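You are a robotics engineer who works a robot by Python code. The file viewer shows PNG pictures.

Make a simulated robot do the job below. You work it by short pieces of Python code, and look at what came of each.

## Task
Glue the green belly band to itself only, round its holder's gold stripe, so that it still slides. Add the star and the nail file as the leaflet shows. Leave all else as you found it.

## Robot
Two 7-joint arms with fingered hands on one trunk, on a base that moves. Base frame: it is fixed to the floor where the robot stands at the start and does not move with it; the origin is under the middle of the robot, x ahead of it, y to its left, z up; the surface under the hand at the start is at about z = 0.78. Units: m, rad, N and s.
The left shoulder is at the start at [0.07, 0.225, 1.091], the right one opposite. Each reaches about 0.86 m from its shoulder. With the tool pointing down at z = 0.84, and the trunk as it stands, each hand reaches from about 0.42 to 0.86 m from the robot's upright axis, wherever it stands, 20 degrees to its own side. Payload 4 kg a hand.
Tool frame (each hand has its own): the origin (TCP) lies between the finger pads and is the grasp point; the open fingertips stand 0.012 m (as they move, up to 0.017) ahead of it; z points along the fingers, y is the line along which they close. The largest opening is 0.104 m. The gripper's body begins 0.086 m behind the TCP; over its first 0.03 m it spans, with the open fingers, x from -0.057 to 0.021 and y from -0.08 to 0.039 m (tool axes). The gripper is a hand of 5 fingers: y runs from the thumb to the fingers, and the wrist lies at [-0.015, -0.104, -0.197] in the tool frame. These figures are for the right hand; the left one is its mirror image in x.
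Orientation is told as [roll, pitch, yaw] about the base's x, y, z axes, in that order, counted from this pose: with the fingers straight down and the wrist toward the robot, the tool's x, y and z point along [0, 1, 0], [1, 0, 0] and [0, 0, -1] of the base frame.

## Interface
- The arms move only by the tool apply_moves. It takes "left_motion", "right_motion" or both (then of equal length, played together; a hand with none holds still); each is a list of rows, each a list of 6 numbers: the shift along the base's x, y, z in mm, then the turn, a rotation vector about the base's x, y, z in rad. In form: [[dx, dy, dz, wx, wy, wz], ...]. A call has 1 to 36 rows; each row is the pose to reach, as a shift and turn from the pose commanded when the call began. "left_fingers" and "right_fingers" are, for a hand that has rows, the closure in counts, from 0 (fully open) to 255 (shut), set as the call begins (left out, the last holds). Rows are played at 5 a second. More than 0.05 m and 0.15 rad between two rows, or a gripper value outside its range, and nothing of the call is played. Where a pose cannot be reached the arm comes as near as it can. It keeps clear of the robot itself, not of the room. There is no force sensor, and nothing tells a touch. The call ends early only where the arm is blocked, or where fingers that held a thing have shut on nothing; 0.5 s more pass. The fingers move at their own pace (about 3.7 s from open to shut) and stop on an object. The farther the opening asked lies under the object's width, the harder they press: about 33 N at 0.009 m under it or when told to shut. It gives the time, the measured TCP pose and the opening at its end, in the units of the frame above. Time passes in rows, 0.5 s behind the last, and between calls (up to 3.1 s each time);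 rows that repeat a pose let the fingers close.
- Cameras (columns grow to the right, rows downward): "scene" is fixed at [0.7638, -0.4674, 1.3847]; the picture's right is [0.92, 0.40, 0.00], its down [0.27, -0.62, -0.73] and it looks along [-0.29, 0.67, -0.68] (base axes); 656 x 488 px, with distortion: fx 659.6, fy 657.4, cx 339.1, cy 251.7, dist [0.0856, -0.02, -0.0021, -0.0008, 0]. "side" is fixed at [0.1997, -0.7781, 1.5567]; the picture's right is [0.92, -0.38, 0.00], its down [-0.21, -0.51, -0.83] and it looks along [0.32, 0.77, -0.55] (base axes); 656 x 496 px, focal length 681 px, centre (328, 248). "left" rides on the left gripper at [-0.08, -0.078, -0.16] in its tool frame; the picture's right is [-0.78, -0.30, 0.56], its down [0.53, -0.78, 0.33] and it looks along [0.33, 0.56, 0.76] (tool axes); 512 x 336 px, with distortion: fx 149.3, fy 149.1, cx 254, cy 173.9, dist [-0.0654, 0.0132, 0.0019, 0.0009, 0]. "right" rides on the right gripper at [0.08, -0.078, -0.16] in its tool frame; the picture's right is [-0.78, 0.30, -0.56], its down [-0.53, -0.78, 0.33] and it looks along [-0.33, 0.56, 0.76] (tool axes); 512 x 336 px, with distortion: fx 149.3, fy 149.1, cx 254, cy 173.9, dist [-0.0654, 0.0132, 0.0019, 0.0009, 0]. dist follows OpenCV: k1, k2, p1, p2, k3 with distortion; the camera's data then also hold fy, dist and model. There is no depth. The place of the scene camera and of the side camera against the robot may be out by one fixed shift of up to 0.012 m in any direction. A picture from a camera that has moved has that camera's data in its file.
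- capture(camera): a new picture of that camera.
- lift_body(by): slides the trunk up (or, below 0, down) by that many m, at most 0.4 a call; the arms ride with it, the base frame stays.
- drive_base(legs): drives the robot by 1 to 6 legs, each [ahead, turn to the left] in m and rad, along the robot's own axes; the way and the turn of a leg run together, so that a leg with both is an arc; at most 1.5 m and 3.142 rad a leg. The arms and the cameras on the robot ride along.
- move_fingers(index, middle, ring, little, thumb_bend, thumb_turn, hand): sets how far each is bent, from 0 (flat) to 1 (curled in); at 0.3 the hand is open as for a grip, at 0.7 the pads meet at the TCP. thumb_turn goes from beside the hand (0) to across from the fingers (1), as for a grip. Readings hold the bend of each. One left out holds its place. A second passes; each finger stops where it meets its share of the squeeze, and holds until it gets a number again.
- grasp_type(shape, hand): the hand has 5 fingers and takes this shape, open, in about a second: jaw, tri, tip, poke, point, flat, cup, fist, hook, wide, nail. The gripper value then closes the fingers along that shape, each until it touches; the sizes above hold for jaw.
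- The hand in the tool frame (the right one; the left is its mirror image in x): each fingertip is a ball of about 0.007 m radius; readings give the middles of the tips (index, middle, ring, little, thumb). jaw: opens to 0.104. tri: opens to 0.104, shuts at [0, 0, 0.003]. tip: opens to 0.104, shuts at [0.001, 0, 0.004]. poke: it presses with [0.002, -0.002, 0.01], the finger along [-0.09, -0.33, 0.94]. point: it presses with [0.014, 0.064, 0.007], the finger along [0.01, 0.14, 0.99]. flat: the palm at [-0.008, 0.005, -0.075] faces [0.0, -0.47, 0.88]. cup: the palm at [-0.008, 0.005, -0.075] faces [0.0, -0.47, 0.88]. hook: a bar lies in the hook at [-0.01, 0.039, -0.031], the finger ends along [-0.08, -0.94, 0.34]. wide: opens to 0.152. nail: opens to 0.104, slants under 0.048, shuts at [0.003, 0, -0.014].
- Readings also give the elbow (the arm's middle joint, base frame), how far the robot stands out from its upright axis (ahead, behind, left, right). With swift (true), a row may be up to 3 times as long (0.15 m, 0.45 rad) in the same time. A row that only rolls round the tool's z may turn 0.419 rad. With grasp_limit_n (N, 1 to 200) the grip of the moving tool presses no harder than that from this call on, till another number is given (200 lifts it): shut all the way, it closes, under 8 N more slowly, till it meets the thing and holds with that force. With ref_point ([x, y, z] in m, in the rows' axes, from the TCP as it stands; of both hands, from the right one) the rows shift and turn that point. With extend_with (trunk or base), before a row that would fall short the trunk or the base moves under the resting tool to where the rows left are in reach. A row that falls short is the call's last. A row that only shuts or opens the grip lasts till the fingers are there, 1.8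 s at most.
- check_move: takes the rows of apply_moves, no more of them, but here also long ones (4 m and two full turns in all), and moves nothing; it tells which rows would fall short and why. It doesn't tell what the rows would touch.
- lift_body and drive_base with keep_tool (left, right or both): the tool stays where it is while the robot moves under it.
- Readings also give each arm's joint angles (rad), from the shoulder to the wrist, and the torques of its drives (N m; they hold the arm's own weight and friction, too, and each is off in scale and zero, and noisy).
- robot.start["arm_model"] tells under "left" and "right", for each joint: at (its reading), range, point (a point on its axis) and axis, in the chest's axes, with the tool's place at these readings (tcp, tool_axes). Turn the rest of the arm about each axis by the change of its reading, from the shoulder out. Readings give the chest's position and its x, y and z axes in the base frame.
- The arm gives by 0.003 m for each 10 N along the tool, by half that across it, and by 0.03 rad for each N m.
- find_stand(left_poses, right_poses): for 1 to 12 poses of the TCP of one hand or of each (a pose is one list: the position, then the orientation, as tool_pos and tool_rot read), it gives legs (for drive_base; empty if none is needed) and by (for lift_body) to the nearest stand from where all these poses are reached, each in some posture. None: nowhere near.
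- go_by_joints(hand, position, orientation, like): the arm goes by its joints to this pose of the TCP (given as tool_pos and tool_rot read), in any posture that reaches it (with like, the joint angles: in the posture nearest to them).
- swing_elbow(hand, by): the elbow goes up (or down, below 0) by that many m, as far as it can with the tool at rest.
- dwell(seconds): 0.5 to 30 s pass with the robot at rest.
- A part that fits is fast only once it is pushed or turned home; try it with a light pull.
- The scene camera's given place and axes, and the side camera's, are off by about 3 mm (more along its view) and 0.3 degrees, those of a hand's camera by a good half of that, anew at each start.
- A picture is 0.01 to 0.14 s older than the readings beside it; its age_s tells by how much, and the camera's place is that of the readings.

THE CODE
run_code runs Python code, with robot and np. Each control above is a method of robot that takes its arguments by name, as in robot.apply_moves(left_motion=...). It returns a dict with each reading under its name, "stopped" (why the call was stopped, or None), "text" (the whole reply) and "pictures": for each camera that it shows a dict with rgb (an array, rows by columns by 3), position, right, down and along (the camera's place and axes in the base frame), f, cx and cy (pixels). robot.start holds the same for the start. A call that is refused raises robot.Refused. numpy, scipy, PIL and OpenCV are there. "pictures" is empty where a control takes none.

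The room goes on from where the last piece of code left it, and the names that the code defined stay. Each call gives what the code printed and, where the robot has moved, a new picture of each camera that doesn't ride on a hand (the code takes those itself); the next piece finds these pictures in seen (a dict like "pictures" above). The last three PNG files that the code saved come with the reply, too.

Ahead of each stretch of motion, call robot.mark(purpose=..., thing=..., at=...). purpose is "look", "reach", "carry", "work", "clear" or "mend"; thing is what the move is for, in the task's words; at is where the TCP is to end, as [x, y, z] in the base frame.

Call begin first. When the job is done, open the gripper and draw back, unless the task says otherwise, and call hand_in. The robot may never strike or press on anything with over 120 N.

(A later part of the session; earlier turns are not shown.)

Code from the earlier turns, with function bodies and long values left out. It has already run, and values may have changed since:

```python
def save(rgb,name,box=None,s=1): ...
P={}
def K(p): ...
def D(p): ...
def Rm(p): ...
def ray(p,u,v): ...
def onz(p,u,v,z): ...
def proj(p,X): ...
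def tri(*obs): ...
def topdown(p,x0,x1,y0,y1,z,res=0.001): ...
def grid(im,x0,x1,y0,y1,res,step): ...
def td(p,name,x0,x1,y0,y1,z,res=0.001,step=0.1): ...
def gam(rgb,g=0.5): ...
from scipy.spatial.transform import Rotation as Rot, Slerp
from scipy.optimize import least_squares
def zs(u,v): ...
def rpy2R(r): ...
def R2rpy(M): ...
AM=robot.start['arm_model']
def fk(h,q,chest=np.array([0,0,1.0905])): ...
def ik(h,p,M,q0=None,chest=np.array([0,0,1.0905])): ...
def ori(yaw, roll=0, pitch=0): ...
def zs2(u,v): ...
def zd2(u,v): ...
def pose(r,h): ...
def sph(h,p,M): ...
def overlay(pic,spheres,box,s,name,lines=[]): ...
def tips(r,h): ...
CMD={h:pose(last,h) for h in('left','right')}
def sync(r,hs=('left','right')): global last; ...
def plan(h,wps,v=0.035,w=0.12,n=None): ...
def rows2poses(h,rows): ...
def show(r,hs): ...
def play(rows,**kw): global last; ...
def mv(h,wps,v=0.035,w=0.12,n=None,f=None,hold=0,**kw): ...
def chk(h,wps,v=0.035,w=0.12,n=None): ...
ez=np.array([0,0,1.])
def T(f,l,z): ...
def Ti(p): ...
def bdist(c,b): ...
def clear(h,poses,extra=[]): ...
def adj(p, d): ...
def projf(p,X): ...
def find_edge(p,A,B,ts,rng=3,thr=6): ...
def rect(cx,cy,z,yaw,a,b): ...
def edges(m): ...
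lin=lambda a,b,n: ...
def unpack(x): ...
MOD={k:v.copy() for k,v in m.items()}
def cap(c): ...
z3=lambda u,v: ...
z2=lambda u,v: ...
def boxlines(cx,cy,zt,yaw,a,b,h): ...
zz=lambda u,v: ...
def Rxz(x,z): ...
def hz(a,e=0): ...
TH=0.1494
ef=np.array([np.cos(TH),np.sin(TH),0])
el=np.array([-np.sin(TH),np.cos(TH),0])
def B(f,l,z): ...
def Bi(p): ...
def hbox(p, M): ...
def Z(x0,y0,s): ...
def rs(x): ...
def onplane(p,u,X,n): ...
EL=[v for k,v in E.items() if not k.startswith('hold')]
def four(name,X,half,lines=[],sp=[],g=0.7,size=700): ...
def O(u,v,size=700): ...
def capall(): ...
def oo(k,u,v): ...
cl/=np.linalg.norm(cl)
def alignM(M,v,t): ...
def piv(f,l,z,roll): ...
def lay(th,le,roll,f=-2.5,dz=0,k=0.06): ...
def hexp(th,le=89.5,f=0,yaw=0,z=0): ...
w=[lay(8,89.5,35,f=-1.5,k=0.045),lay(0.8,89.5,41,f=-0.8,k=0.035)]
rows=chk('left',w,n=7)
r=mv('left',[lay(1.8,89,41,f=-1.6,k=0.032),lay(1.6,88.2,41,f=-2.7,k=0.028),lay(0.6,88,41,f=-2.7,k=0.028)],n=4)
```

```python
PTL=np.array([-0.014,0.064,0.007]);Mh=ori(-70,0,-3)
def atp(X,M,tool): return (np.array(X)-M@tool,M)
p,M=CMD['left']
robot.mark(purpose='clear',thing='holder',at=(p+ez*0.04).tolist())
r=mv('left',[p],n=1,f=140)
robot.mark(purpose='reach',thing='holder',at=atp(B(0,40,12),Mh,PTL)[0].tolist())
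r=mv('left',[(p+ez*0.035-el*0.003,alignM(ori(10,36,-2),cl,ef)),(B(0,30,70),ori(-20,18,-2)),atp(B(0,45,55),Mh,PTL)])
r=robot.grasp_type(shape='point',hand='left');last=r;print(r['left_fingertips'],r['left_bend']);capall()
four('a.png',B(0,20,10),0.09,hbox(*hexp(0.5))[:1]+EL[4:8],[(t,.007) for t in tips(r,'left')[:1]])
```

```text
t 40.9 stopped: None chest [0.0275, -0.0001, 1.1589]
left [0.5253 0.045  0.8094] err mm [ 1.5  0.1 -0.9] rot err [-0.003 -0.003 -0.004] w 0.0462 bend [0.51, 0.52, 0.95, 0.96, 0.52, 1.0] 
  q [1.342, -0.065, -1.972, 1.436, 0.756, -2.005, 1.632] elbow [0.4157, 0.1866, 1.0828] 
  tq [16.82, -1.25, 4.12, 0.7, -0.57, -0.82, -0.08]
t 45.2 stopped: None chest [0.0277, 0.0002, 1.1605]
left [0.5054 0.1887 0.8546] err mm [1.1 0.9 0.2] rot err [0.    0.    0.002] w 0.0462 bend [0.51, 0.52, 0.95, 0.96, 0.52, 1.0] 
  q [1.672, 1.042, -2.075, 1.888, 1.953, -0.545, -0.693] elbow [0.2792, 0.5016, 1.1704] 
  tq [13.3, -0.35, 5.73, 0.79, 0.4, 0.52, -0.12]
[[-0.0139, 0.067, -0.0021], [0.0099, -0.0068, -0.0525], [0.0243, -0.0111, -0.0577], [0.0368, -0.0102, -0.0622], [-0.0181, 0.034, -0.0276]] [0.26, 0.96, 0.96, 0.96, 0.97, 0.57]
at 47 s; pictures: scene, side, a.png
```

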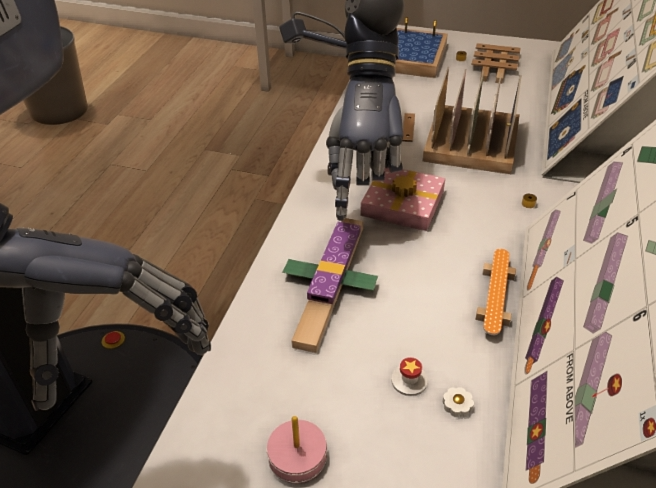

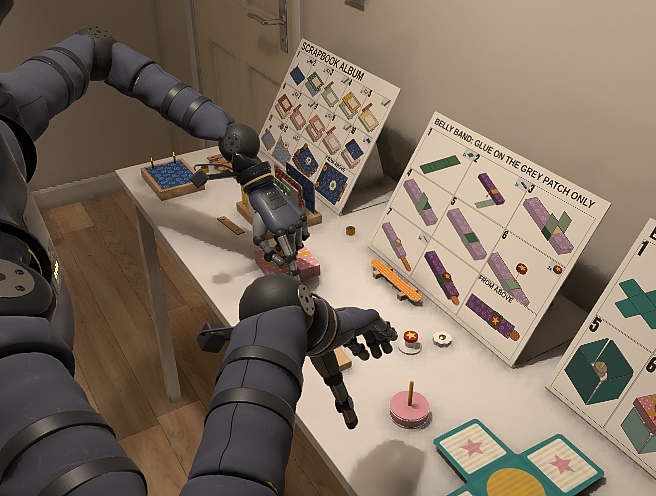

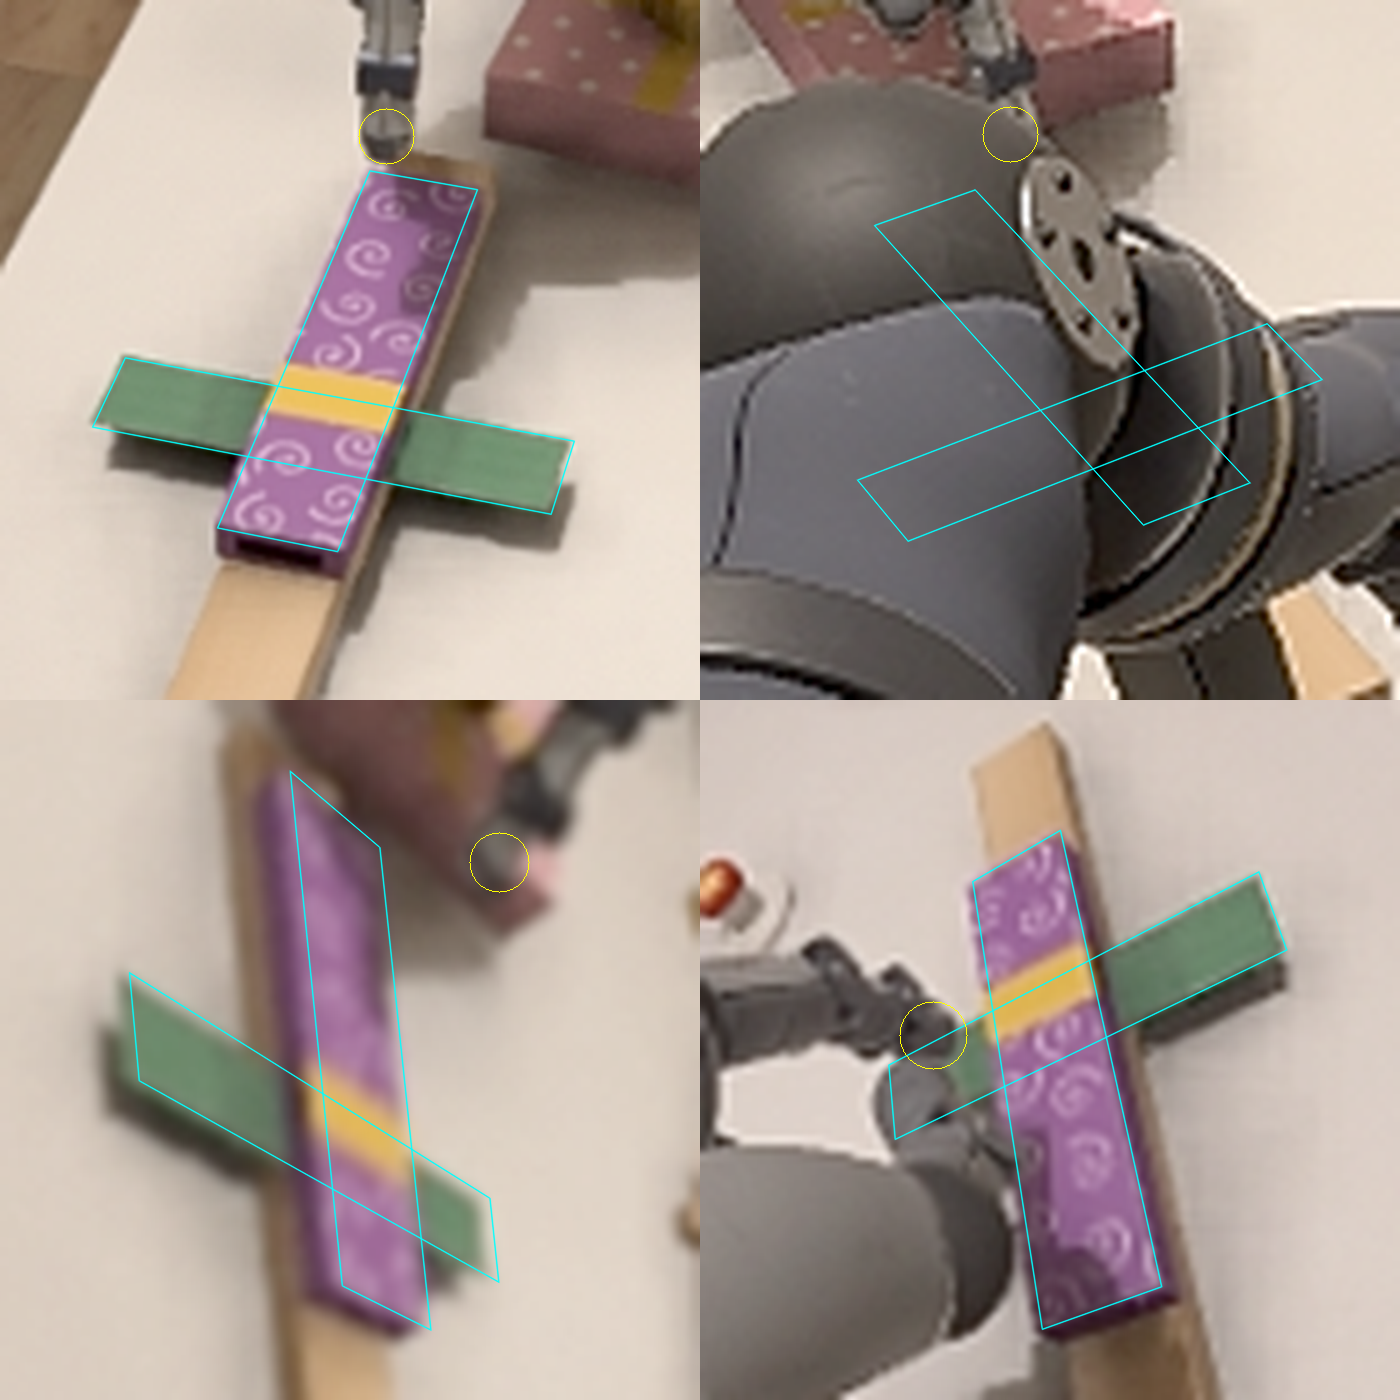

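```python
S11=P['scene'];L11=P['left'];R11=P['right'];r11=last
def brect(f,l,z,yaw,a,b): c=B(f,l,z);return rect(c[0],c[1],c[2],TH+np.radians(yaw),a/1000,b/1000)
def efit(model,x0,sig,vw,rngs=(2.5,1.5,1.5),verbose=True):
    # model(x)->dict of edges; vw: list of (picture, {edge: ts}, free pose?)
    n=len(x0);x=np.r_[x0,np.zeros(6*len(vw))];sc=np.array([1,1,1,2,2,2])*1e-3
    vs=lambda x:[adj(p,x[n+6*j:n+6*j+6]*sc) for j,(p,_,_) in enumerate(vw)]
    for rg in rngs:
        E_=model(x[:n]);ob=[]
        for j,p in enumerate(vs(x)):
            for k,ts in vw[j][1].items():
                o=find_edge(p,*E_[k],ts,rg)
                if o: ob.append((j,k,*[np.array([a[i] for a in o]) for i in range(3)]))
        def rs(x,det=False):
            E_=model(x[:n]);v=vs(x);out=[((projf(v[j],E_[k][0]+np.outer(ts,E_[k][1]-E_[k][0]))-u)*nn).sum(1)/0.4 for j,k,ts,u,nn in ob]
            if det: return out
            return np.concatenate(out+[(x[:n]-x0)/sig]+[x[n+6*j:n+6*j+6]/(1.2 if vw[j][2] else 0.01) for j in range(len(vw))])
        x=least_squares(rs,x,loss='soft_l1',max_nfev=20).x
    if verbose: print('big',[(o[0],o[1],round(float(r_.mean()*.4),2)) for o,r_ in zip(ob,rs(x,True)) if abs(r_.mean())>0.8],'\ncam',x[n:].reshape(-1,6).round(1))
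    return x[:n],vs(x)
E0={k:v for k,v in edges(MOD).items() if k[:4] not in('hold','band')}
def R4(name,c): return {name+str(i):(c[i],c[(i+1)%4]) for i in range(4)}
def m1(x):
    h=brect(*x[:6]);E_=dict(E0,**R4('hold',h),**R4('band',brect(x[6],x[7],0.7,x[8],x[9],26.3)))
    for nme,s_ in(('st0',x[10]),('st1',x[11])): t=s_/x[5];E_[nme]=(h[0]+(h[3]-h[0])*t,h[1]+(h[2]-h[1])*t)
    return E_
bw=np.r_[lin(.04,.25,5),lin(.72,.96,5)];e4=lin(.2,.8,4)
x,vv=efit(m1,np.array([0,19.5,12.7,0,31,140,0,0,0,119,42,60.]),np.array([3,3,2,3,2,3,3,3,3,2,3,3]),[(S11,dict(hold0=e4,hold2=e4,hold3=lin(.05,.95,14),hold1=lin(.05,.75,10),st0=e4,st1=e4,band0=bw,band2=bw,band1=e4,band3=e4),False),(L11,dict(hold0=e4,hold1=lin(.03,.45,6),hold3=lin(.05,.95,10),hold2=e4,st0=e4,st1=e4,band0=bw[:5],band2=bw[5:],band3=e4,strip0=e4,strip1=lin(.03,.2,5),edge=lin(0,1,10)),True)])
print(x.round(2));HX=x
print('open end l',x[1]-x[5]/2,'stripe middle',x[1]-x[5]/2+(x[10]+x[11])/2)
overlay(vv[1],[],(240,80,370,210),9,'a.png',list(m1(x).values()));overlay(L11,[],(170,90,300,220),9,'b.png');
```

```text
big [] 
cam [[-0.   0.  -0.   0.  -0.  -0. ]
 [ 0.2  0.1 -1.6 -0.1  0.7  0.1]]
[  0.33  20.63  13.06  -0.1   32.18 140.33  -1.12   0.64  -0.04 119.1
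  41.08  59.29]
open end l -49.53592227283181 stripe middle 0.6461991616395792
at 47 s; pictures: a.png, b.png
```

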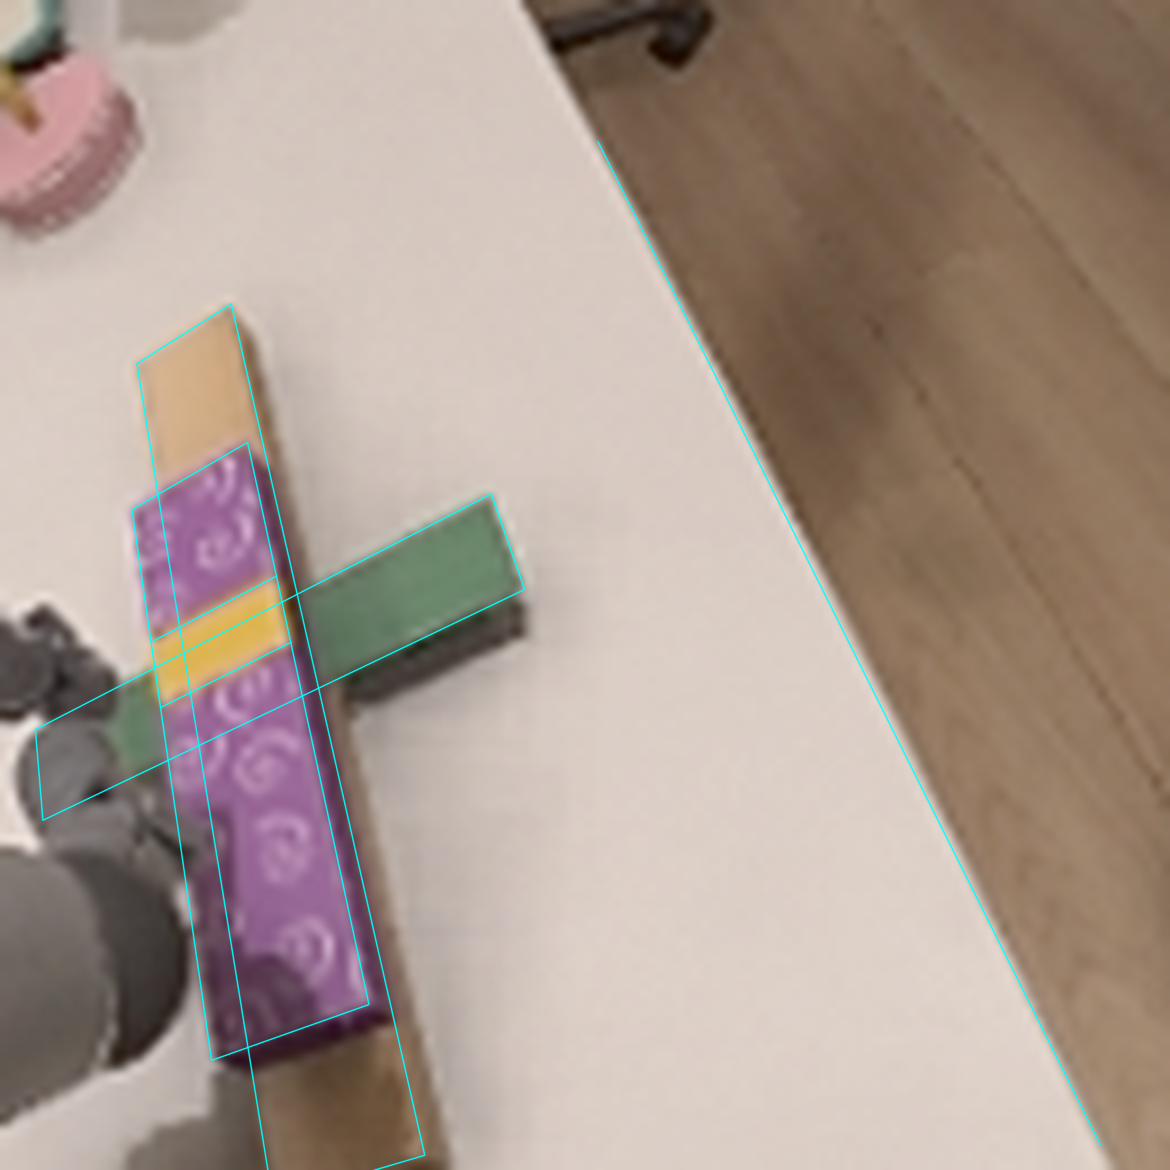

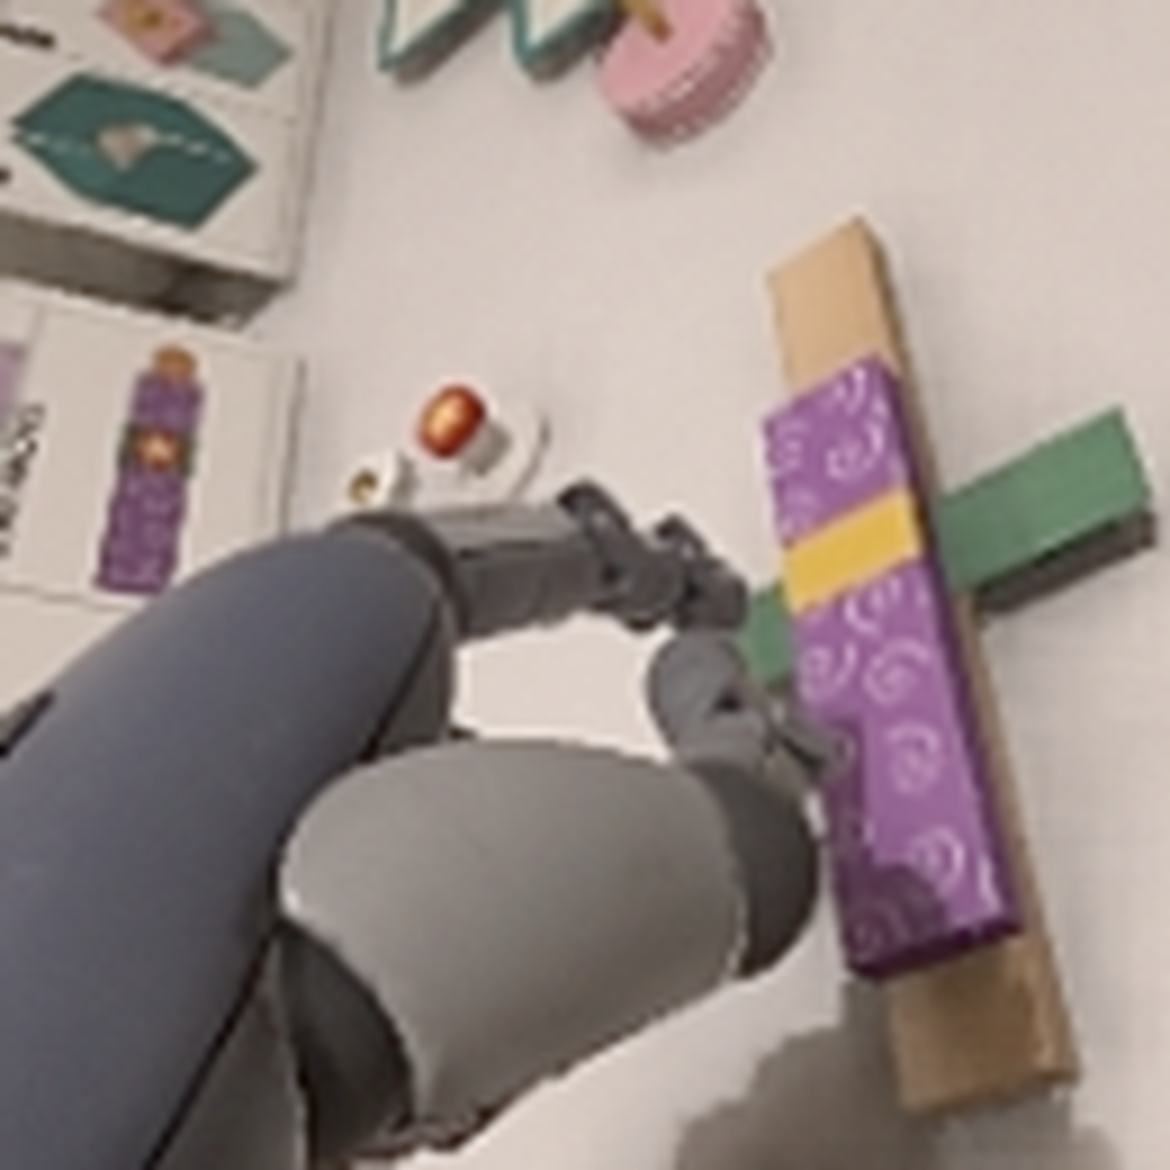

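```python
CMD['left']=(CMD['left'][0]+np.array([0.0009,0.0001,-0.0003]),CMD['left'][1])
CMD['right']=(CMD['right'][0]+np.array([0.0005,0.0003,-0.0007]),CMD['right'][1])
IL=np.array([-0.0139,0.0665,-0.002]);IR=np.array([0.0139,0.0665,-0.002])
def lean(a,yaw=95,pitch=5): return Rot.from_rotvec(el*np.radians(a)).as_matrix()@ori(yaw,0,pitch)
Mn=lean(-58);print('finger dir',Ti(Mn@np.array([0.01,0.14,0.99])))
pr=atp(B(-78,0.6,18),Mn,IR)
robot.mark(purpose='reach',thing='green belly band',at=pr[0].tolist())
r=robot.grasp_type(shape='point',hand='right');print(r['right_fingertips'],r['left_fingertips'],r['left_joint torques'])
rl=plan('left',[atp(B(0.3,40,32),Mh,IL),atp(B(0.3,40,18.5),Mh,IL)],n=14)
rr=plan('right',[atp(B(-85,-70,70),lean(-50,85),IR),pr],n=14)
c=robot.check_move(left_motion=rl.tolist(),right_motion=rr.tolist());print(c['text'],np.linalg.norm(np.diff(rr[:,3:],axis=0),axis=1).max())
if c['text'].startswith('every row'):
    r=play({'left':rl,'right':rr});capall();print(Bi(tips(r,'left')[0]),Bi(tips(r,'right')),r['right_fingertips'])
    four('a.png',B(-30,0,10),0.08,[],[(tips(r,h)[0],.007) for h in('left','right')])
```

```text
finger dir [ 0.8432  0.0537 -0.5348]
[[0.0138, 0.0651, -0.0007], [-0.0094, -0.0071, -0.0555], [-0.0256, -0.0097, -0.0597], [-0.038, -0.0095, -0.0614], [0.0194, 0.0345, -0.028]] [[-0.0145, 0.0627, -0.0006], [0.01, -0.0065, -0.0576], [0.0256, -0.0095, -0.0631], [0.0369, -0.0105, -0.0671], [-0.0179, 0.0295, -0.0261]] [13.59, -0.51, 5.61, 0.72, 0.33, 0.55, -0.09]
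every row is in reach
left fingertips at the last pose, as now bent (base frame): [[0.513, 0.121, 0.812], [0.51, 0.197, 0.866], [0.524, 0.205, 0.871], [0.535, 0.21, 0.875], [0.498, 0.152, 0.837]]
right fingertips at the last pose, as now bent (base frame): [[0.445, 0.066, 0.813], [0.414, -0.007, 0.861], [0.419, -0.01, 0.877], [0.424, -0.01, 0.889], [0.421, 0.034, 0.823]] 0.09256140362937053
t 51.6 stopped: None chest [0.0271, 0.0007, 1.1591]
left [0.5046 0.1856 0.8083] err mm [ 0.1  0.8 -0.5] rot err [-0.002  0.001  0.005] w 0.0001 bend [0.29, 1.0, 1.0, 1.0, 0.98, 0.87] 
  q [1.583, 0.995, -2.098, 1.836, 1.95, -0.457, -0.742] elbow [0.2887, 0.4924, 1.1536] 
  tq [13.45, 0.77, 5.33, 1.06, 0.29, 0.5, -0.09]
right [0.4549 0.0028 0.8235] err mm [ 0.4  1.8 -0.6] rot err [ 0.001 -0.001 -0.002] w 0.0 bend [0.29, 1.0, 1.0, 1.0, 0.98, 0.87] 
  q [0.641, 0.682, -1.452, 2.224, -0.215, -0.833, -0.127] elbow [0.2608, -0.4176, 0.9429] 
  tq [7.53, 1.79, 4.86, 5.06, -0.68, 0.47, 0.09]
[-0.5 44.3 16.5] [[ -75.9   -1.5   16.6]
 [-118.2  -67.2   66.7]
 [-116.   -70.6   82.7]
 [-113.5  -70.9   93.8]
 [-103.3  -31.3   28. ]] [[0.0137, 0.0628, -0.0002], [-0.0106, -0.0068, -0.0566], [-0.0255, -0.0098, -0.0629], [-0.0362, -0.0098, -0.0667], [0.0166, 0.0303, -0.0266]]
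at 52 s; pictures: scene, side, a.png
```

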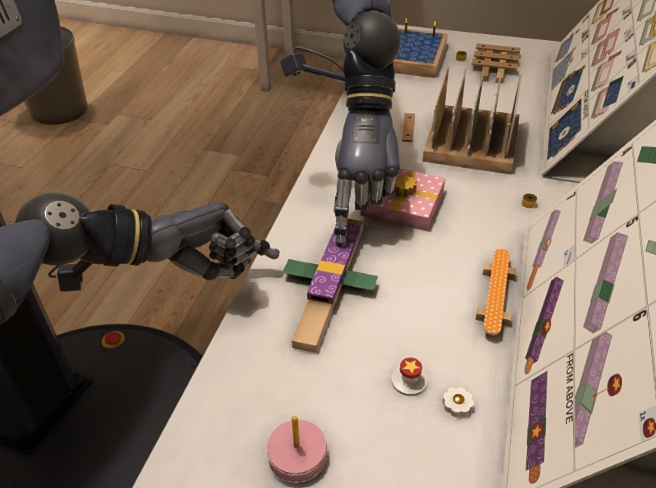

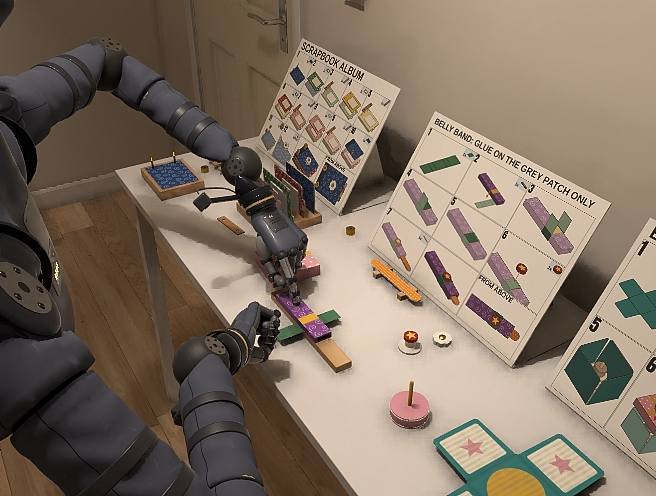

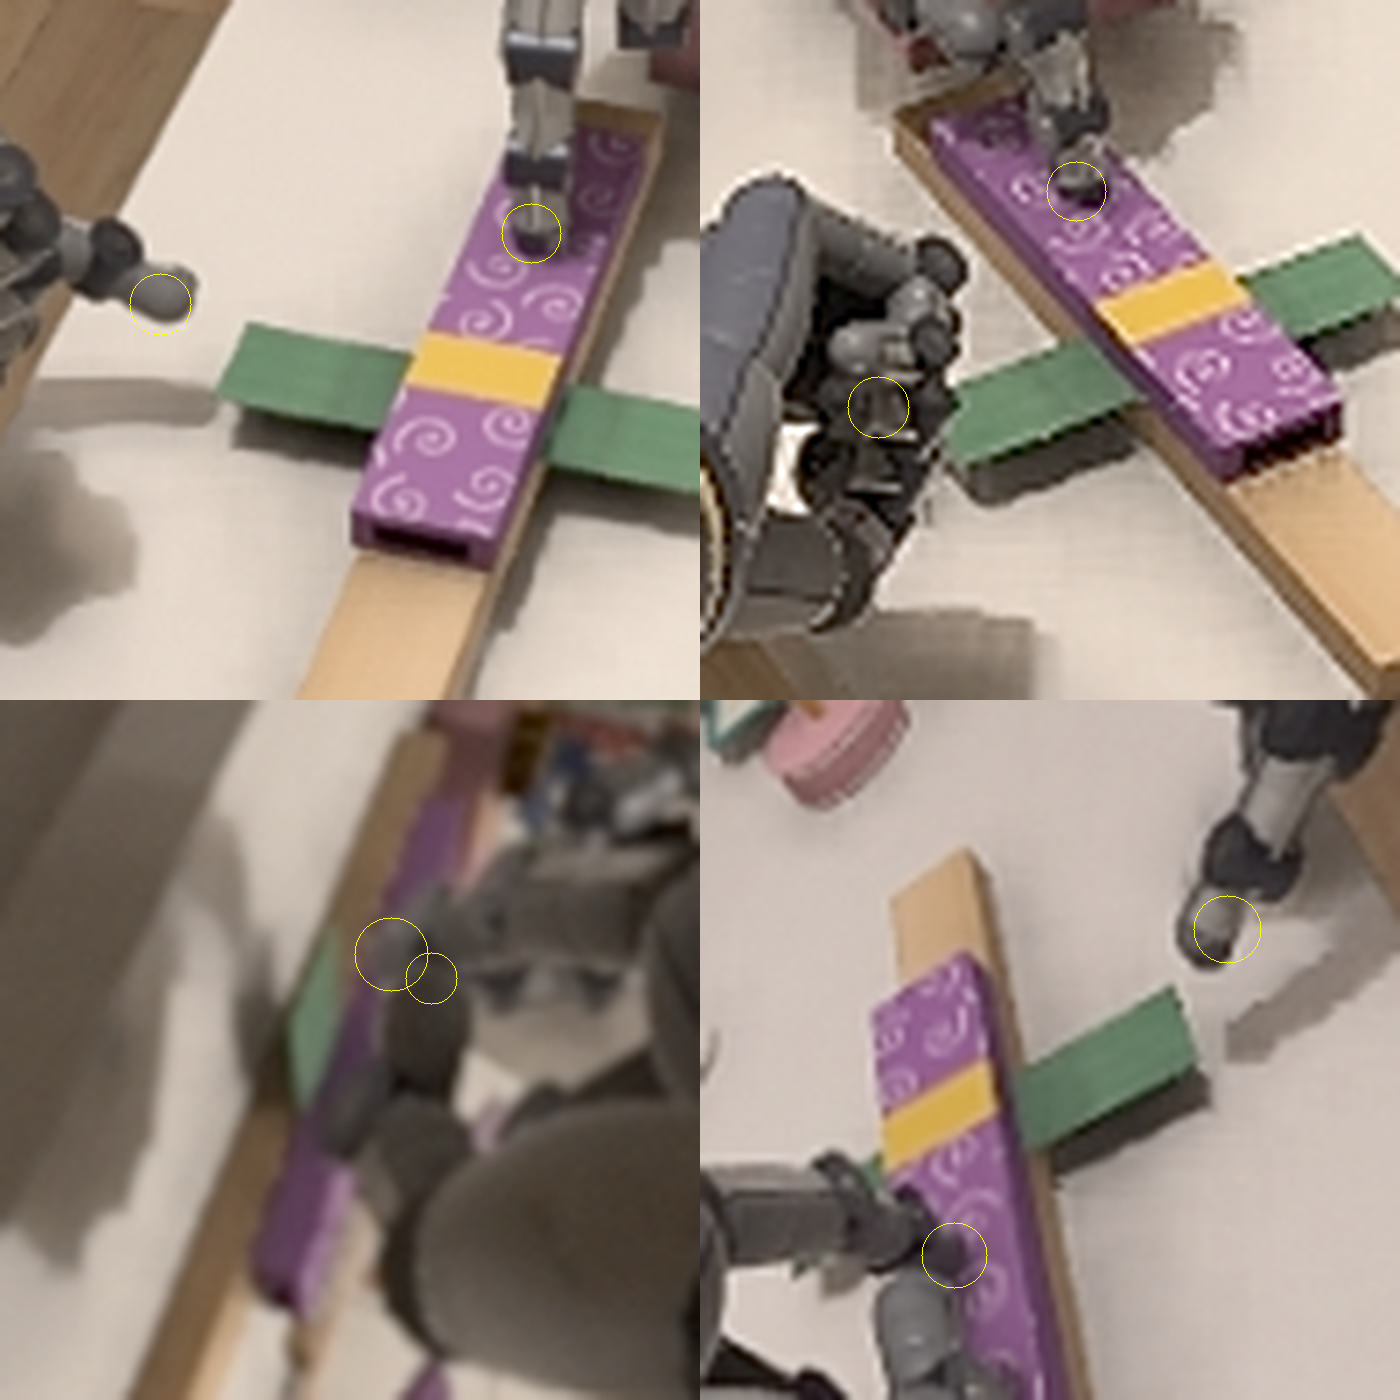

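```python
X,e=tri(O(163,297),O(1210,935),O(398,950));print(Bi(X),e)
X,e=tri(O(535,228),O(1078,180),O(940,1250));print(Bi(X),e)
GD={'left':[([0.621,0.848,-0.185,2.478,0.941,-2.005,0.826],[10.5,6.15,2.86,0.85,-0.49,0.47,-0.12]),([1.051,0.682,-0.506,1.103,1.377,-1.449,-1.34],[17.57,5.29,3.85,4.54,0.56,0.57,-0.06]),([1.168,0.473,-0.541,0.548,1.323,-1.299,-1.684],[20.01,3.02,2.07,5.31,0.82,0.33,-0.11]),([1.168,0.461,-0.539,0.524,1.323,-1.286,-1.703],[20.12,3.54,1.88,4.89,0.83,0.29,-0.13]),([1.115,0.557,-0.52,0.768,1.328,-1.368,-1.557],[19.2,4.39,2.73,5.05,0.79,0.28,-0.07]),([0.934,0.686,-0.466,1.112,1.365,-1.386,-1.401],[18.03,5.62,3.69,4.22,0.7,0.43,-0.17]),([1.121,0.541,-0.518,0.614,1.395,-1.515,-1.74],[19.02,3.94,2.09,5.14,0.86,0.16,-0.05]),([1.012,0.675,-0.45,1.047,1.445,-1.614,-1.461],[17.78,5.25,3.46,4.19,0.88,0.22,-0.12]),([1.417,0.262,-1.531,1.871,0.763,-2.004,1.484],[16.21,0.35,5.6,1.14,-0.7,-0.39,-0.14]),([1.737,0.658,-1.878,2.189,0.922,-1.761,1.78],[14.59,-0.29,4.66,0.06,-0.75,-0.57,-0.08]),([1.557,0.045,-2.039,1.696,0.923,-1.829,1.845],[16.78,0.49,4.43,0.26,-0.63,-0.7,-0.02]),([1.342,-0.065,-1.972,1.436,0.756,-2.005,1.632],[16.82,-1.25,4.12,0.7,-0.57,-0.82,-0.08]),([1.672,1.042,-2.075,1.888,1.953,-0.545,-0.693],[13.3,-0.35,5.73,0.79,0.4,0.52,-0.12]),([1.672,1.042,-2.075,1.888,1.953,-0.545,-0.693],[13.59,-0.51,5.61,0.72,0.33,0.55,-0.09])],
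'right':[([1.194,0.609,-0.979,2.377,0.892,-2.011,1.356],[11.62,0.8,5.55,0.08,-0.8,0.19,0.04]),([1.08,1.304,-1.145,2.417,0.962,-1.037,0.098],[7.81,3.65,6.53,0.4,-0.44,0.71,0.02]),([0.641,0.682,-1.452,2.224,-0.215,-0.833,-0.127],[7.53,1.79,4.86,5.06,-0.68,0.47,0.09])]}
def axes(h,q):
    m=AM[h];Rr=np.eye(3);ax=[]
    for i in range(7):
        a=np.array(m['axis'][i]);a=a/np.linalg.norm(a);ax.append(Rr@a);Rr=Rr@Rot.from_rotvec(a*(q[i]-m['at'][i])).as_matrix()
    p,M,pts=fk(h,q);return np.array(ax),pts,p,M
def greg(h,q):
    ax,pts,p,M=axes(h,q);cols=[];s=-1 if h=='left' else 1
    for X,n in[(pts[1],1),(pts[3],3),(pts[5],5)]:
        c=np.cross(ax,X-pts)[:,2];c[n:]=0;cols.append(c)
    for v in(M[:,0]*s,M[:,1],M[:,2]): cols.append(np.cross(ax,v)[:,2])
    return np.array(cols).T
SG=np.array([.25,.4,.2,.2,.08,.06,.04])
A=np.concatenate([np.c_[greg('left',q),np.eye(7)]/SG[:,None] for q,t in GD['left']]+[np.c_[np.zeros((7,6)),np.diag(1/SG)]]);bb=np.concatenate([np.array(t)/SG for q,t in GD['left']]+[np.zeros(7)])
GP=np.linalg.lstsq(A,bb,rcond=1e-4)[0];print(GP,((A@GP-bb)[:-7].reshape(-1,7)*SG).std(0))
GO={'left':GP[6:],'right':np.mean([np.array(t)-greg('right',q)@GP[:6] for q,t in GD['right']],0)}
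print([np.array(t)-greg('right',q)@GP[:6] for q,t in GD['right']])
def force(r,h,tool=np.zeros(3)):
    q=r[h+'_joint angles'];t=np.array(r[h+'_joint torques'])-greg(h,q)@GP[:6]-GO[h];ax,pts,p,M=axes(h,q)
    J=np.cross(ax,p+M@tool-pts);return Ti(-np.linalg.lstsq(J/SG[:,None],t/SG,rcond=None)[0]).round(1)
print('force on left',force(last,'left',IL),'right',force(last,'right',IR))
```

```text
[-74.3  -0.1  18. ] [0.0011213818710099968, 0.001685436280508333, 0.0010226190188699423]
[ 0.6 44.  19.2] [0.00048100237946037004, 0.000598729763280515, 0.0004093198520177784]
[ 0.0003 27.9985 19.0564  0.0045  0.7599  0.92    0.6396  0.44   -1.0295
  0.2752  0.048  -0.0453 -0.107 ] [0.3252 0.2888 0.111  0.1667 0.0581 0.0573 0.0373]
[array([-1.366 , -0.2943,  0.3936, -0.2079, -0.128 ,  0.0245,  0.0373]), array([-0.5625, -0.7405,  0.6208, -0.4411,  0.0276,  0.0748, -0.0047]), array([-1.6517, -0.1324,  0.1864, -0.0847, -0.0108, -0.0639,  0.0434])]
force on left [ 0.1 -0.2  0.1] right [ 1.2  1.1 -0.3]
at 52 s; pictures: none, as the robot has not moved
```

```python
IL=np.array([-0.0142,0.0628,-0.0004]);IR=np.array([0.0138,0.0628,-0.0003])
def tipc(h,t): return Bi(CMD[h][0]+CMD[h][1]@t)
print(tipc('left',IL),tipc('right',IR))
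CMD['left']=(CMD['left'][0]+T(1.2,0.7,1.8)/1000,CMD['left'][1]);CMD['right']=(CMD['right'][0]+T(1.7,2.3,1.1)/1000,CMD['right'][1])
def show(r,hs):
    print('t',r['clock'],'stopped:',r['stopped'],'chest',r['chest position'])
    for h in('left','right'):
        p,M=pose(r,h);ft=np.array(r[h+'_fingertips'])
        print(h,p,'err',(Ti(p-CMD[h][0])*1000).round(1),Rot.from_matrix(M@CMD[h][1].T).as_rotvec().round(3),'w',r[h+'_width'],'F',force(r,h,ft[0]),'idx',ft[0])
        if h in hs: print('   bend',r[h+'_bend'],'q',r[h+'_joint angles'],'elbow',r[h+'_elbow'])
    LOG.append({k:v for k,v in r.items() if k!='pictures'})
LOG=[]
rl=plan('left',[atp(B(0.4,44.2,16.3),Mh,IL)],n=6)
rr=plan('right',[atp(B(-73,0.6,2),Mn,IR),atp(B(-70,0.6,-6.3),Mn,IR)],n=6)
r=play({'left':rl,'right':rr});capall()
four('a.png',B(-40,0,0),0.06,[],[(CMD[h][0]+CMD[h][1]@t,.006) for h,t in(('left',IL),('right',IR))])
```

```text
[-0.7 43.5 16.7] [-76.9  -3.2  17.2]
t 53.3 stopped: None chest [0.0268, 0.0005, 1.1591]
left [0.5035 0.1842 0.8083] err [-2.2 -1.1 -0.1] [-0.005  0.001  0.002] w 0.0958 F [0.2 0.2 2.9] idx [-0.0132  0.0634 -0.0002]
   bend [0.29, 1.0, 1.0, 1.0, 0.98, 0.87] q [1.573, 0.998, -2.094, 1.836, 1.953, -0.452, -0.749] elbow [0.2904, 0.4922, 1.1505]
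right [0.4603 0.0032 0.7986] err [-0.8 -2.5 -2. ] [ 0.004  0.001 -0.003] w 0.0 F [-0.5 -0.9  0.5] idx [ 0.0137  0.0628 -0.0002]
   bend [0.29, 1.0, 1.0, 1.0, 0.98, 0.87] q [0.599, 0.665, -1.449, 2.145, -0.267, -0.77, -0.106] elbow [0.2502, -0.4132, 0.9371]
at 53 s; pictures: scene, side, a.png
```

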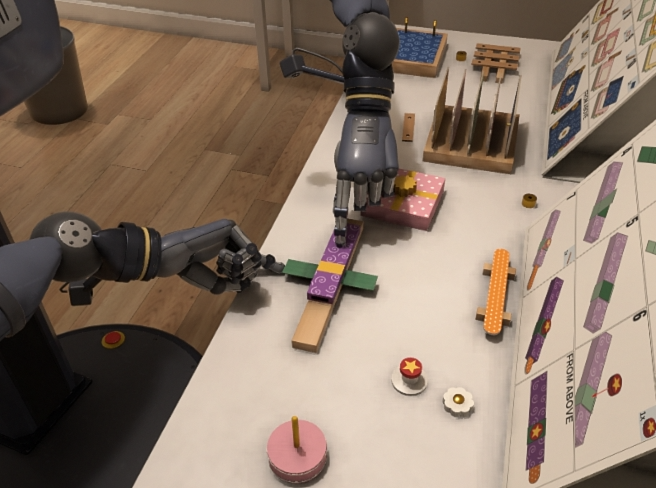

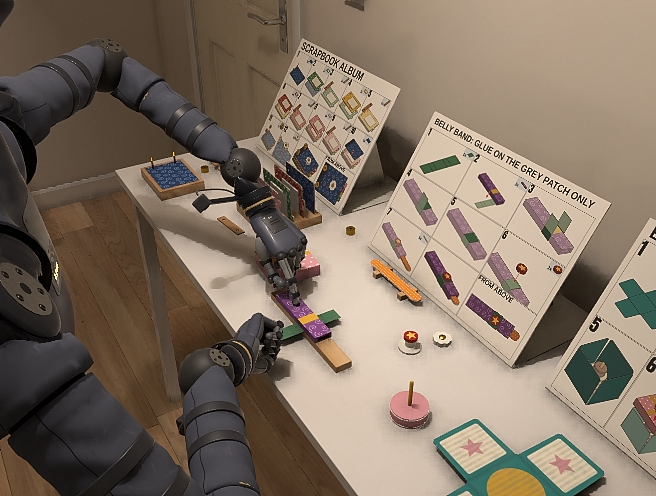

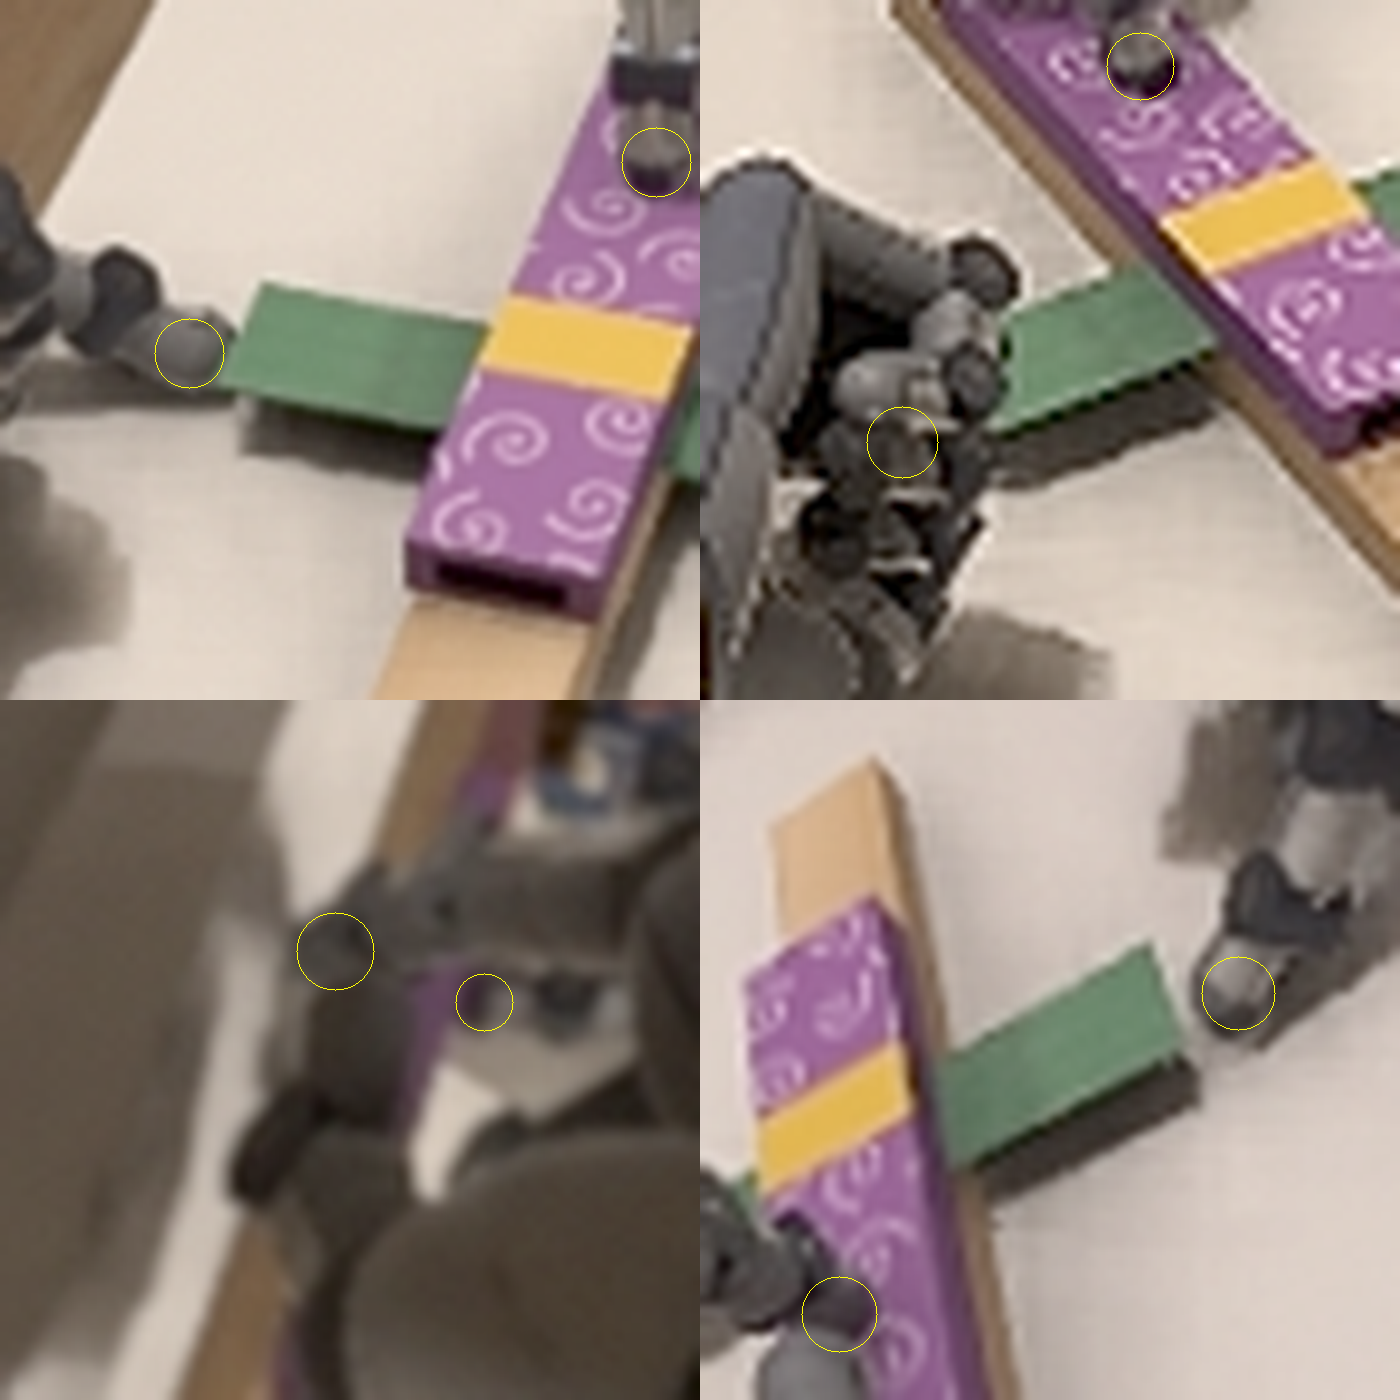

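```python
def fz(pts,M,l=0.6): return [atp(B(f,l,z),M,IR) for f,z in pts]
w=fz([(-63,-6.3),(-59.5,-2),(-56,6),(-50,14),(-42,19),(-35,18)],Mn)
robot.mark(purpose='work',thing='green belly band',at=fz([(-23,8)],Mn)[0][0].tolist())
r=mv('right',w,v=0.007);capall()
four('a.png',B(-20,0,12),0.06,[],[(CMD['right'][0]+CMD['right'][1]@IR,.006)])
```

```text
t 55.6 stopped: None chest [0.0269, -0.0003, 1.1598]
left [0.5038 0.1842 0.8086] err [-1.9 -1.2  0.2] [-0.008  0.     0.007] w 0.0001 F [ 0.9 -0.5  2.9] idx [-0.0138  0.0631  0.    ]
right [0.4951 0.0098 0.8234] err [-0.4 -1.1 -1.5] [ 0.004  0.001 -0.003] w 0.0 F [ 0.1  0.1 -0.2] idx [ 0.0137  0.0628 -0.0002]
   bend [0.29, 1.0, 1.0, 1.0, 0.98, 0.87] q [0.73, 0.641, -1.45, 2.108, -0.129, -0.768, -0.124] elbow [0.2832, -0.4035, 0.9551]
at 56 s; pictures: scene, side, a.png
```

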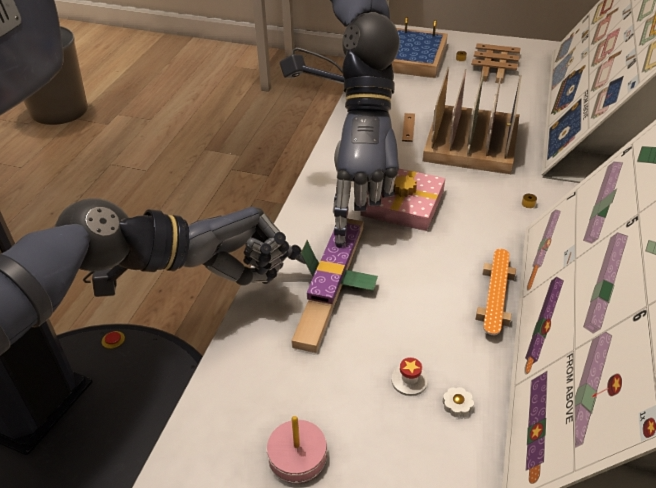

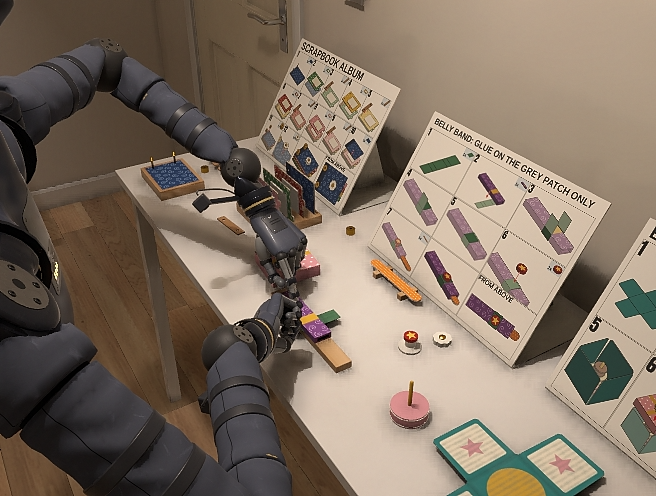

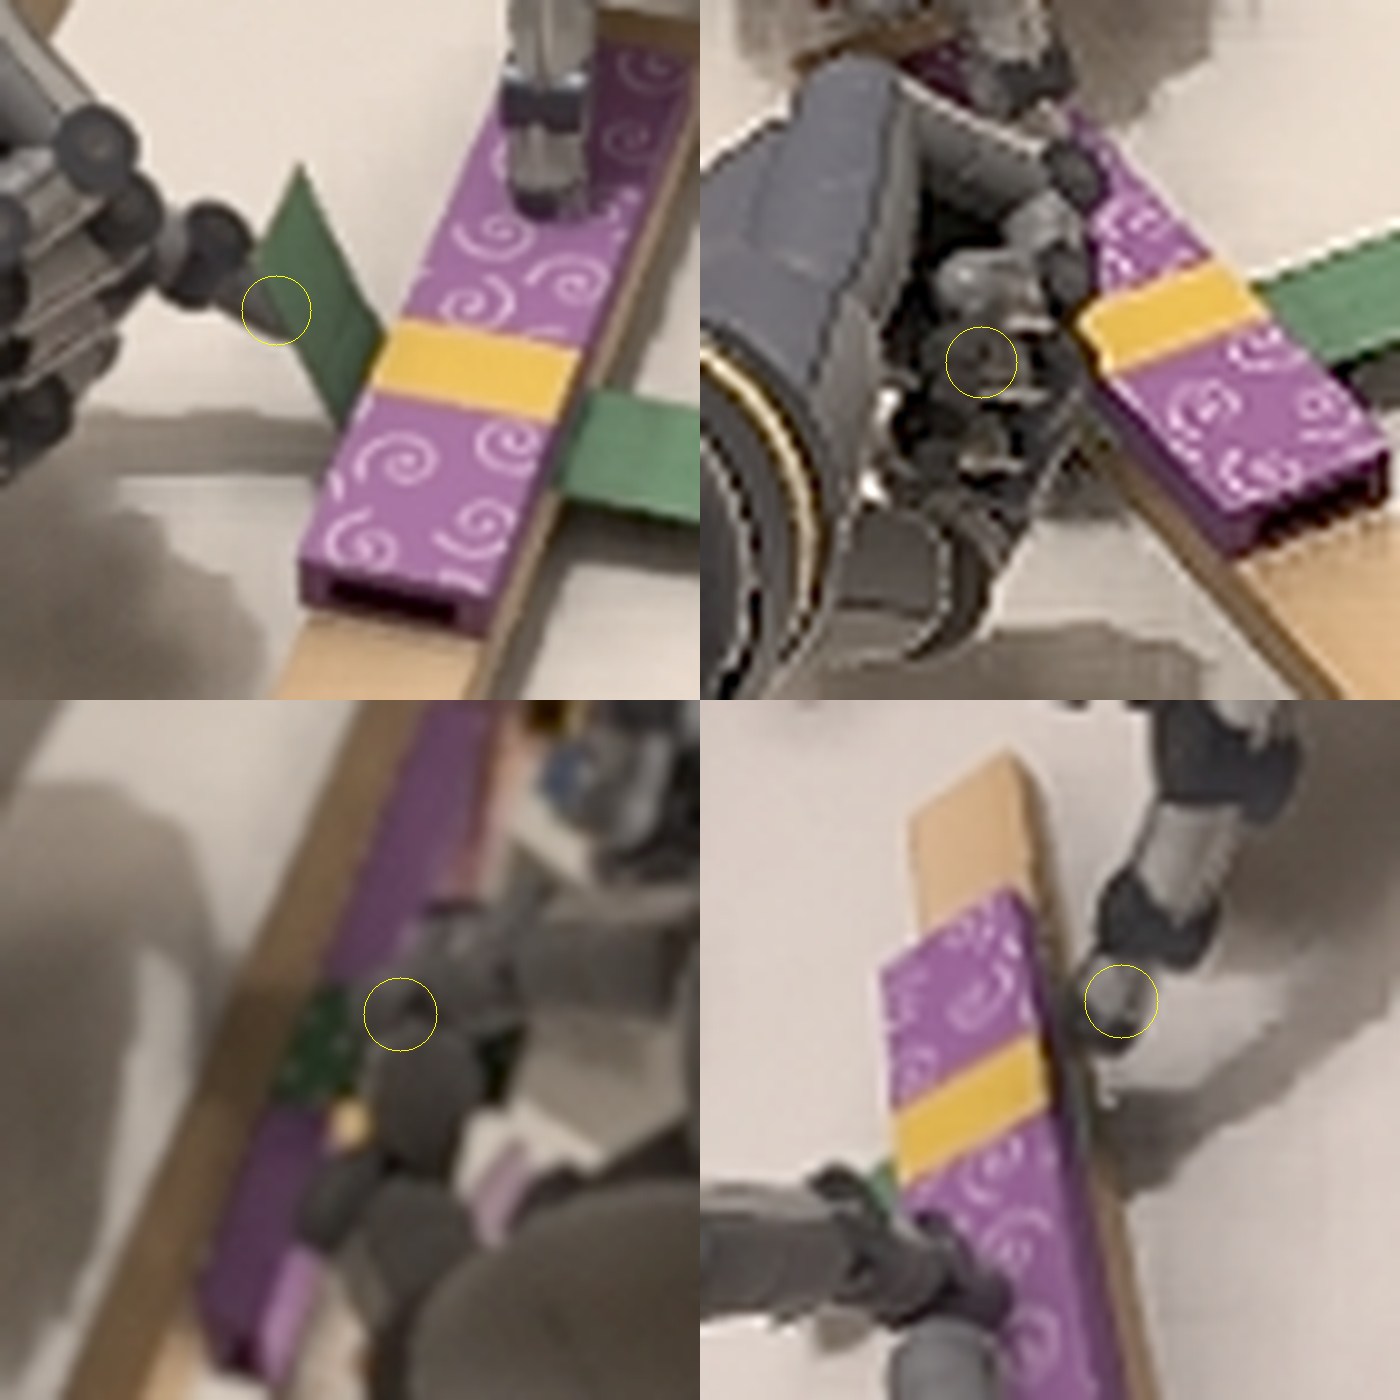

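```python
r=mv('right',fz([(-28,13.5),(-23.3,9)],Mn),n=5);capall()
four('a.png',B(-10,0,15),0.06,[],[(CMD['right'][0]+CMD['right'][1]@IR,.006)])
```

```text
t 57.1 stopped: None chest [0.0267, -0.0004, 1.1598]
left [0.5037 0.1841 0.8086] err [-2.  -1.2  0.2] [-0.008  0.     0.007] w 0.096 F [ 1.3 -1.   2.1] idx [-0.0138  0.0623  0.0006]
right [0.5068 0.0116 0.8137] err [-0.3 -1.1 -2.2] [ 0.002  0.001 -0.001] w 0.0 F [-0.   0.7 -0.6] idx [ 0.0137  0.0628 -0.0002]
   bend [0.28, 1.0, 1.0, 1.0, 0.98, 0.87] q [0.731, 0.628, -1.447, 2.056, -0.126, -0.724, -0.124] elbow [0.2868, -0.4042, 0.9539]
at 57 s; pictures: scene, side, a.png
```

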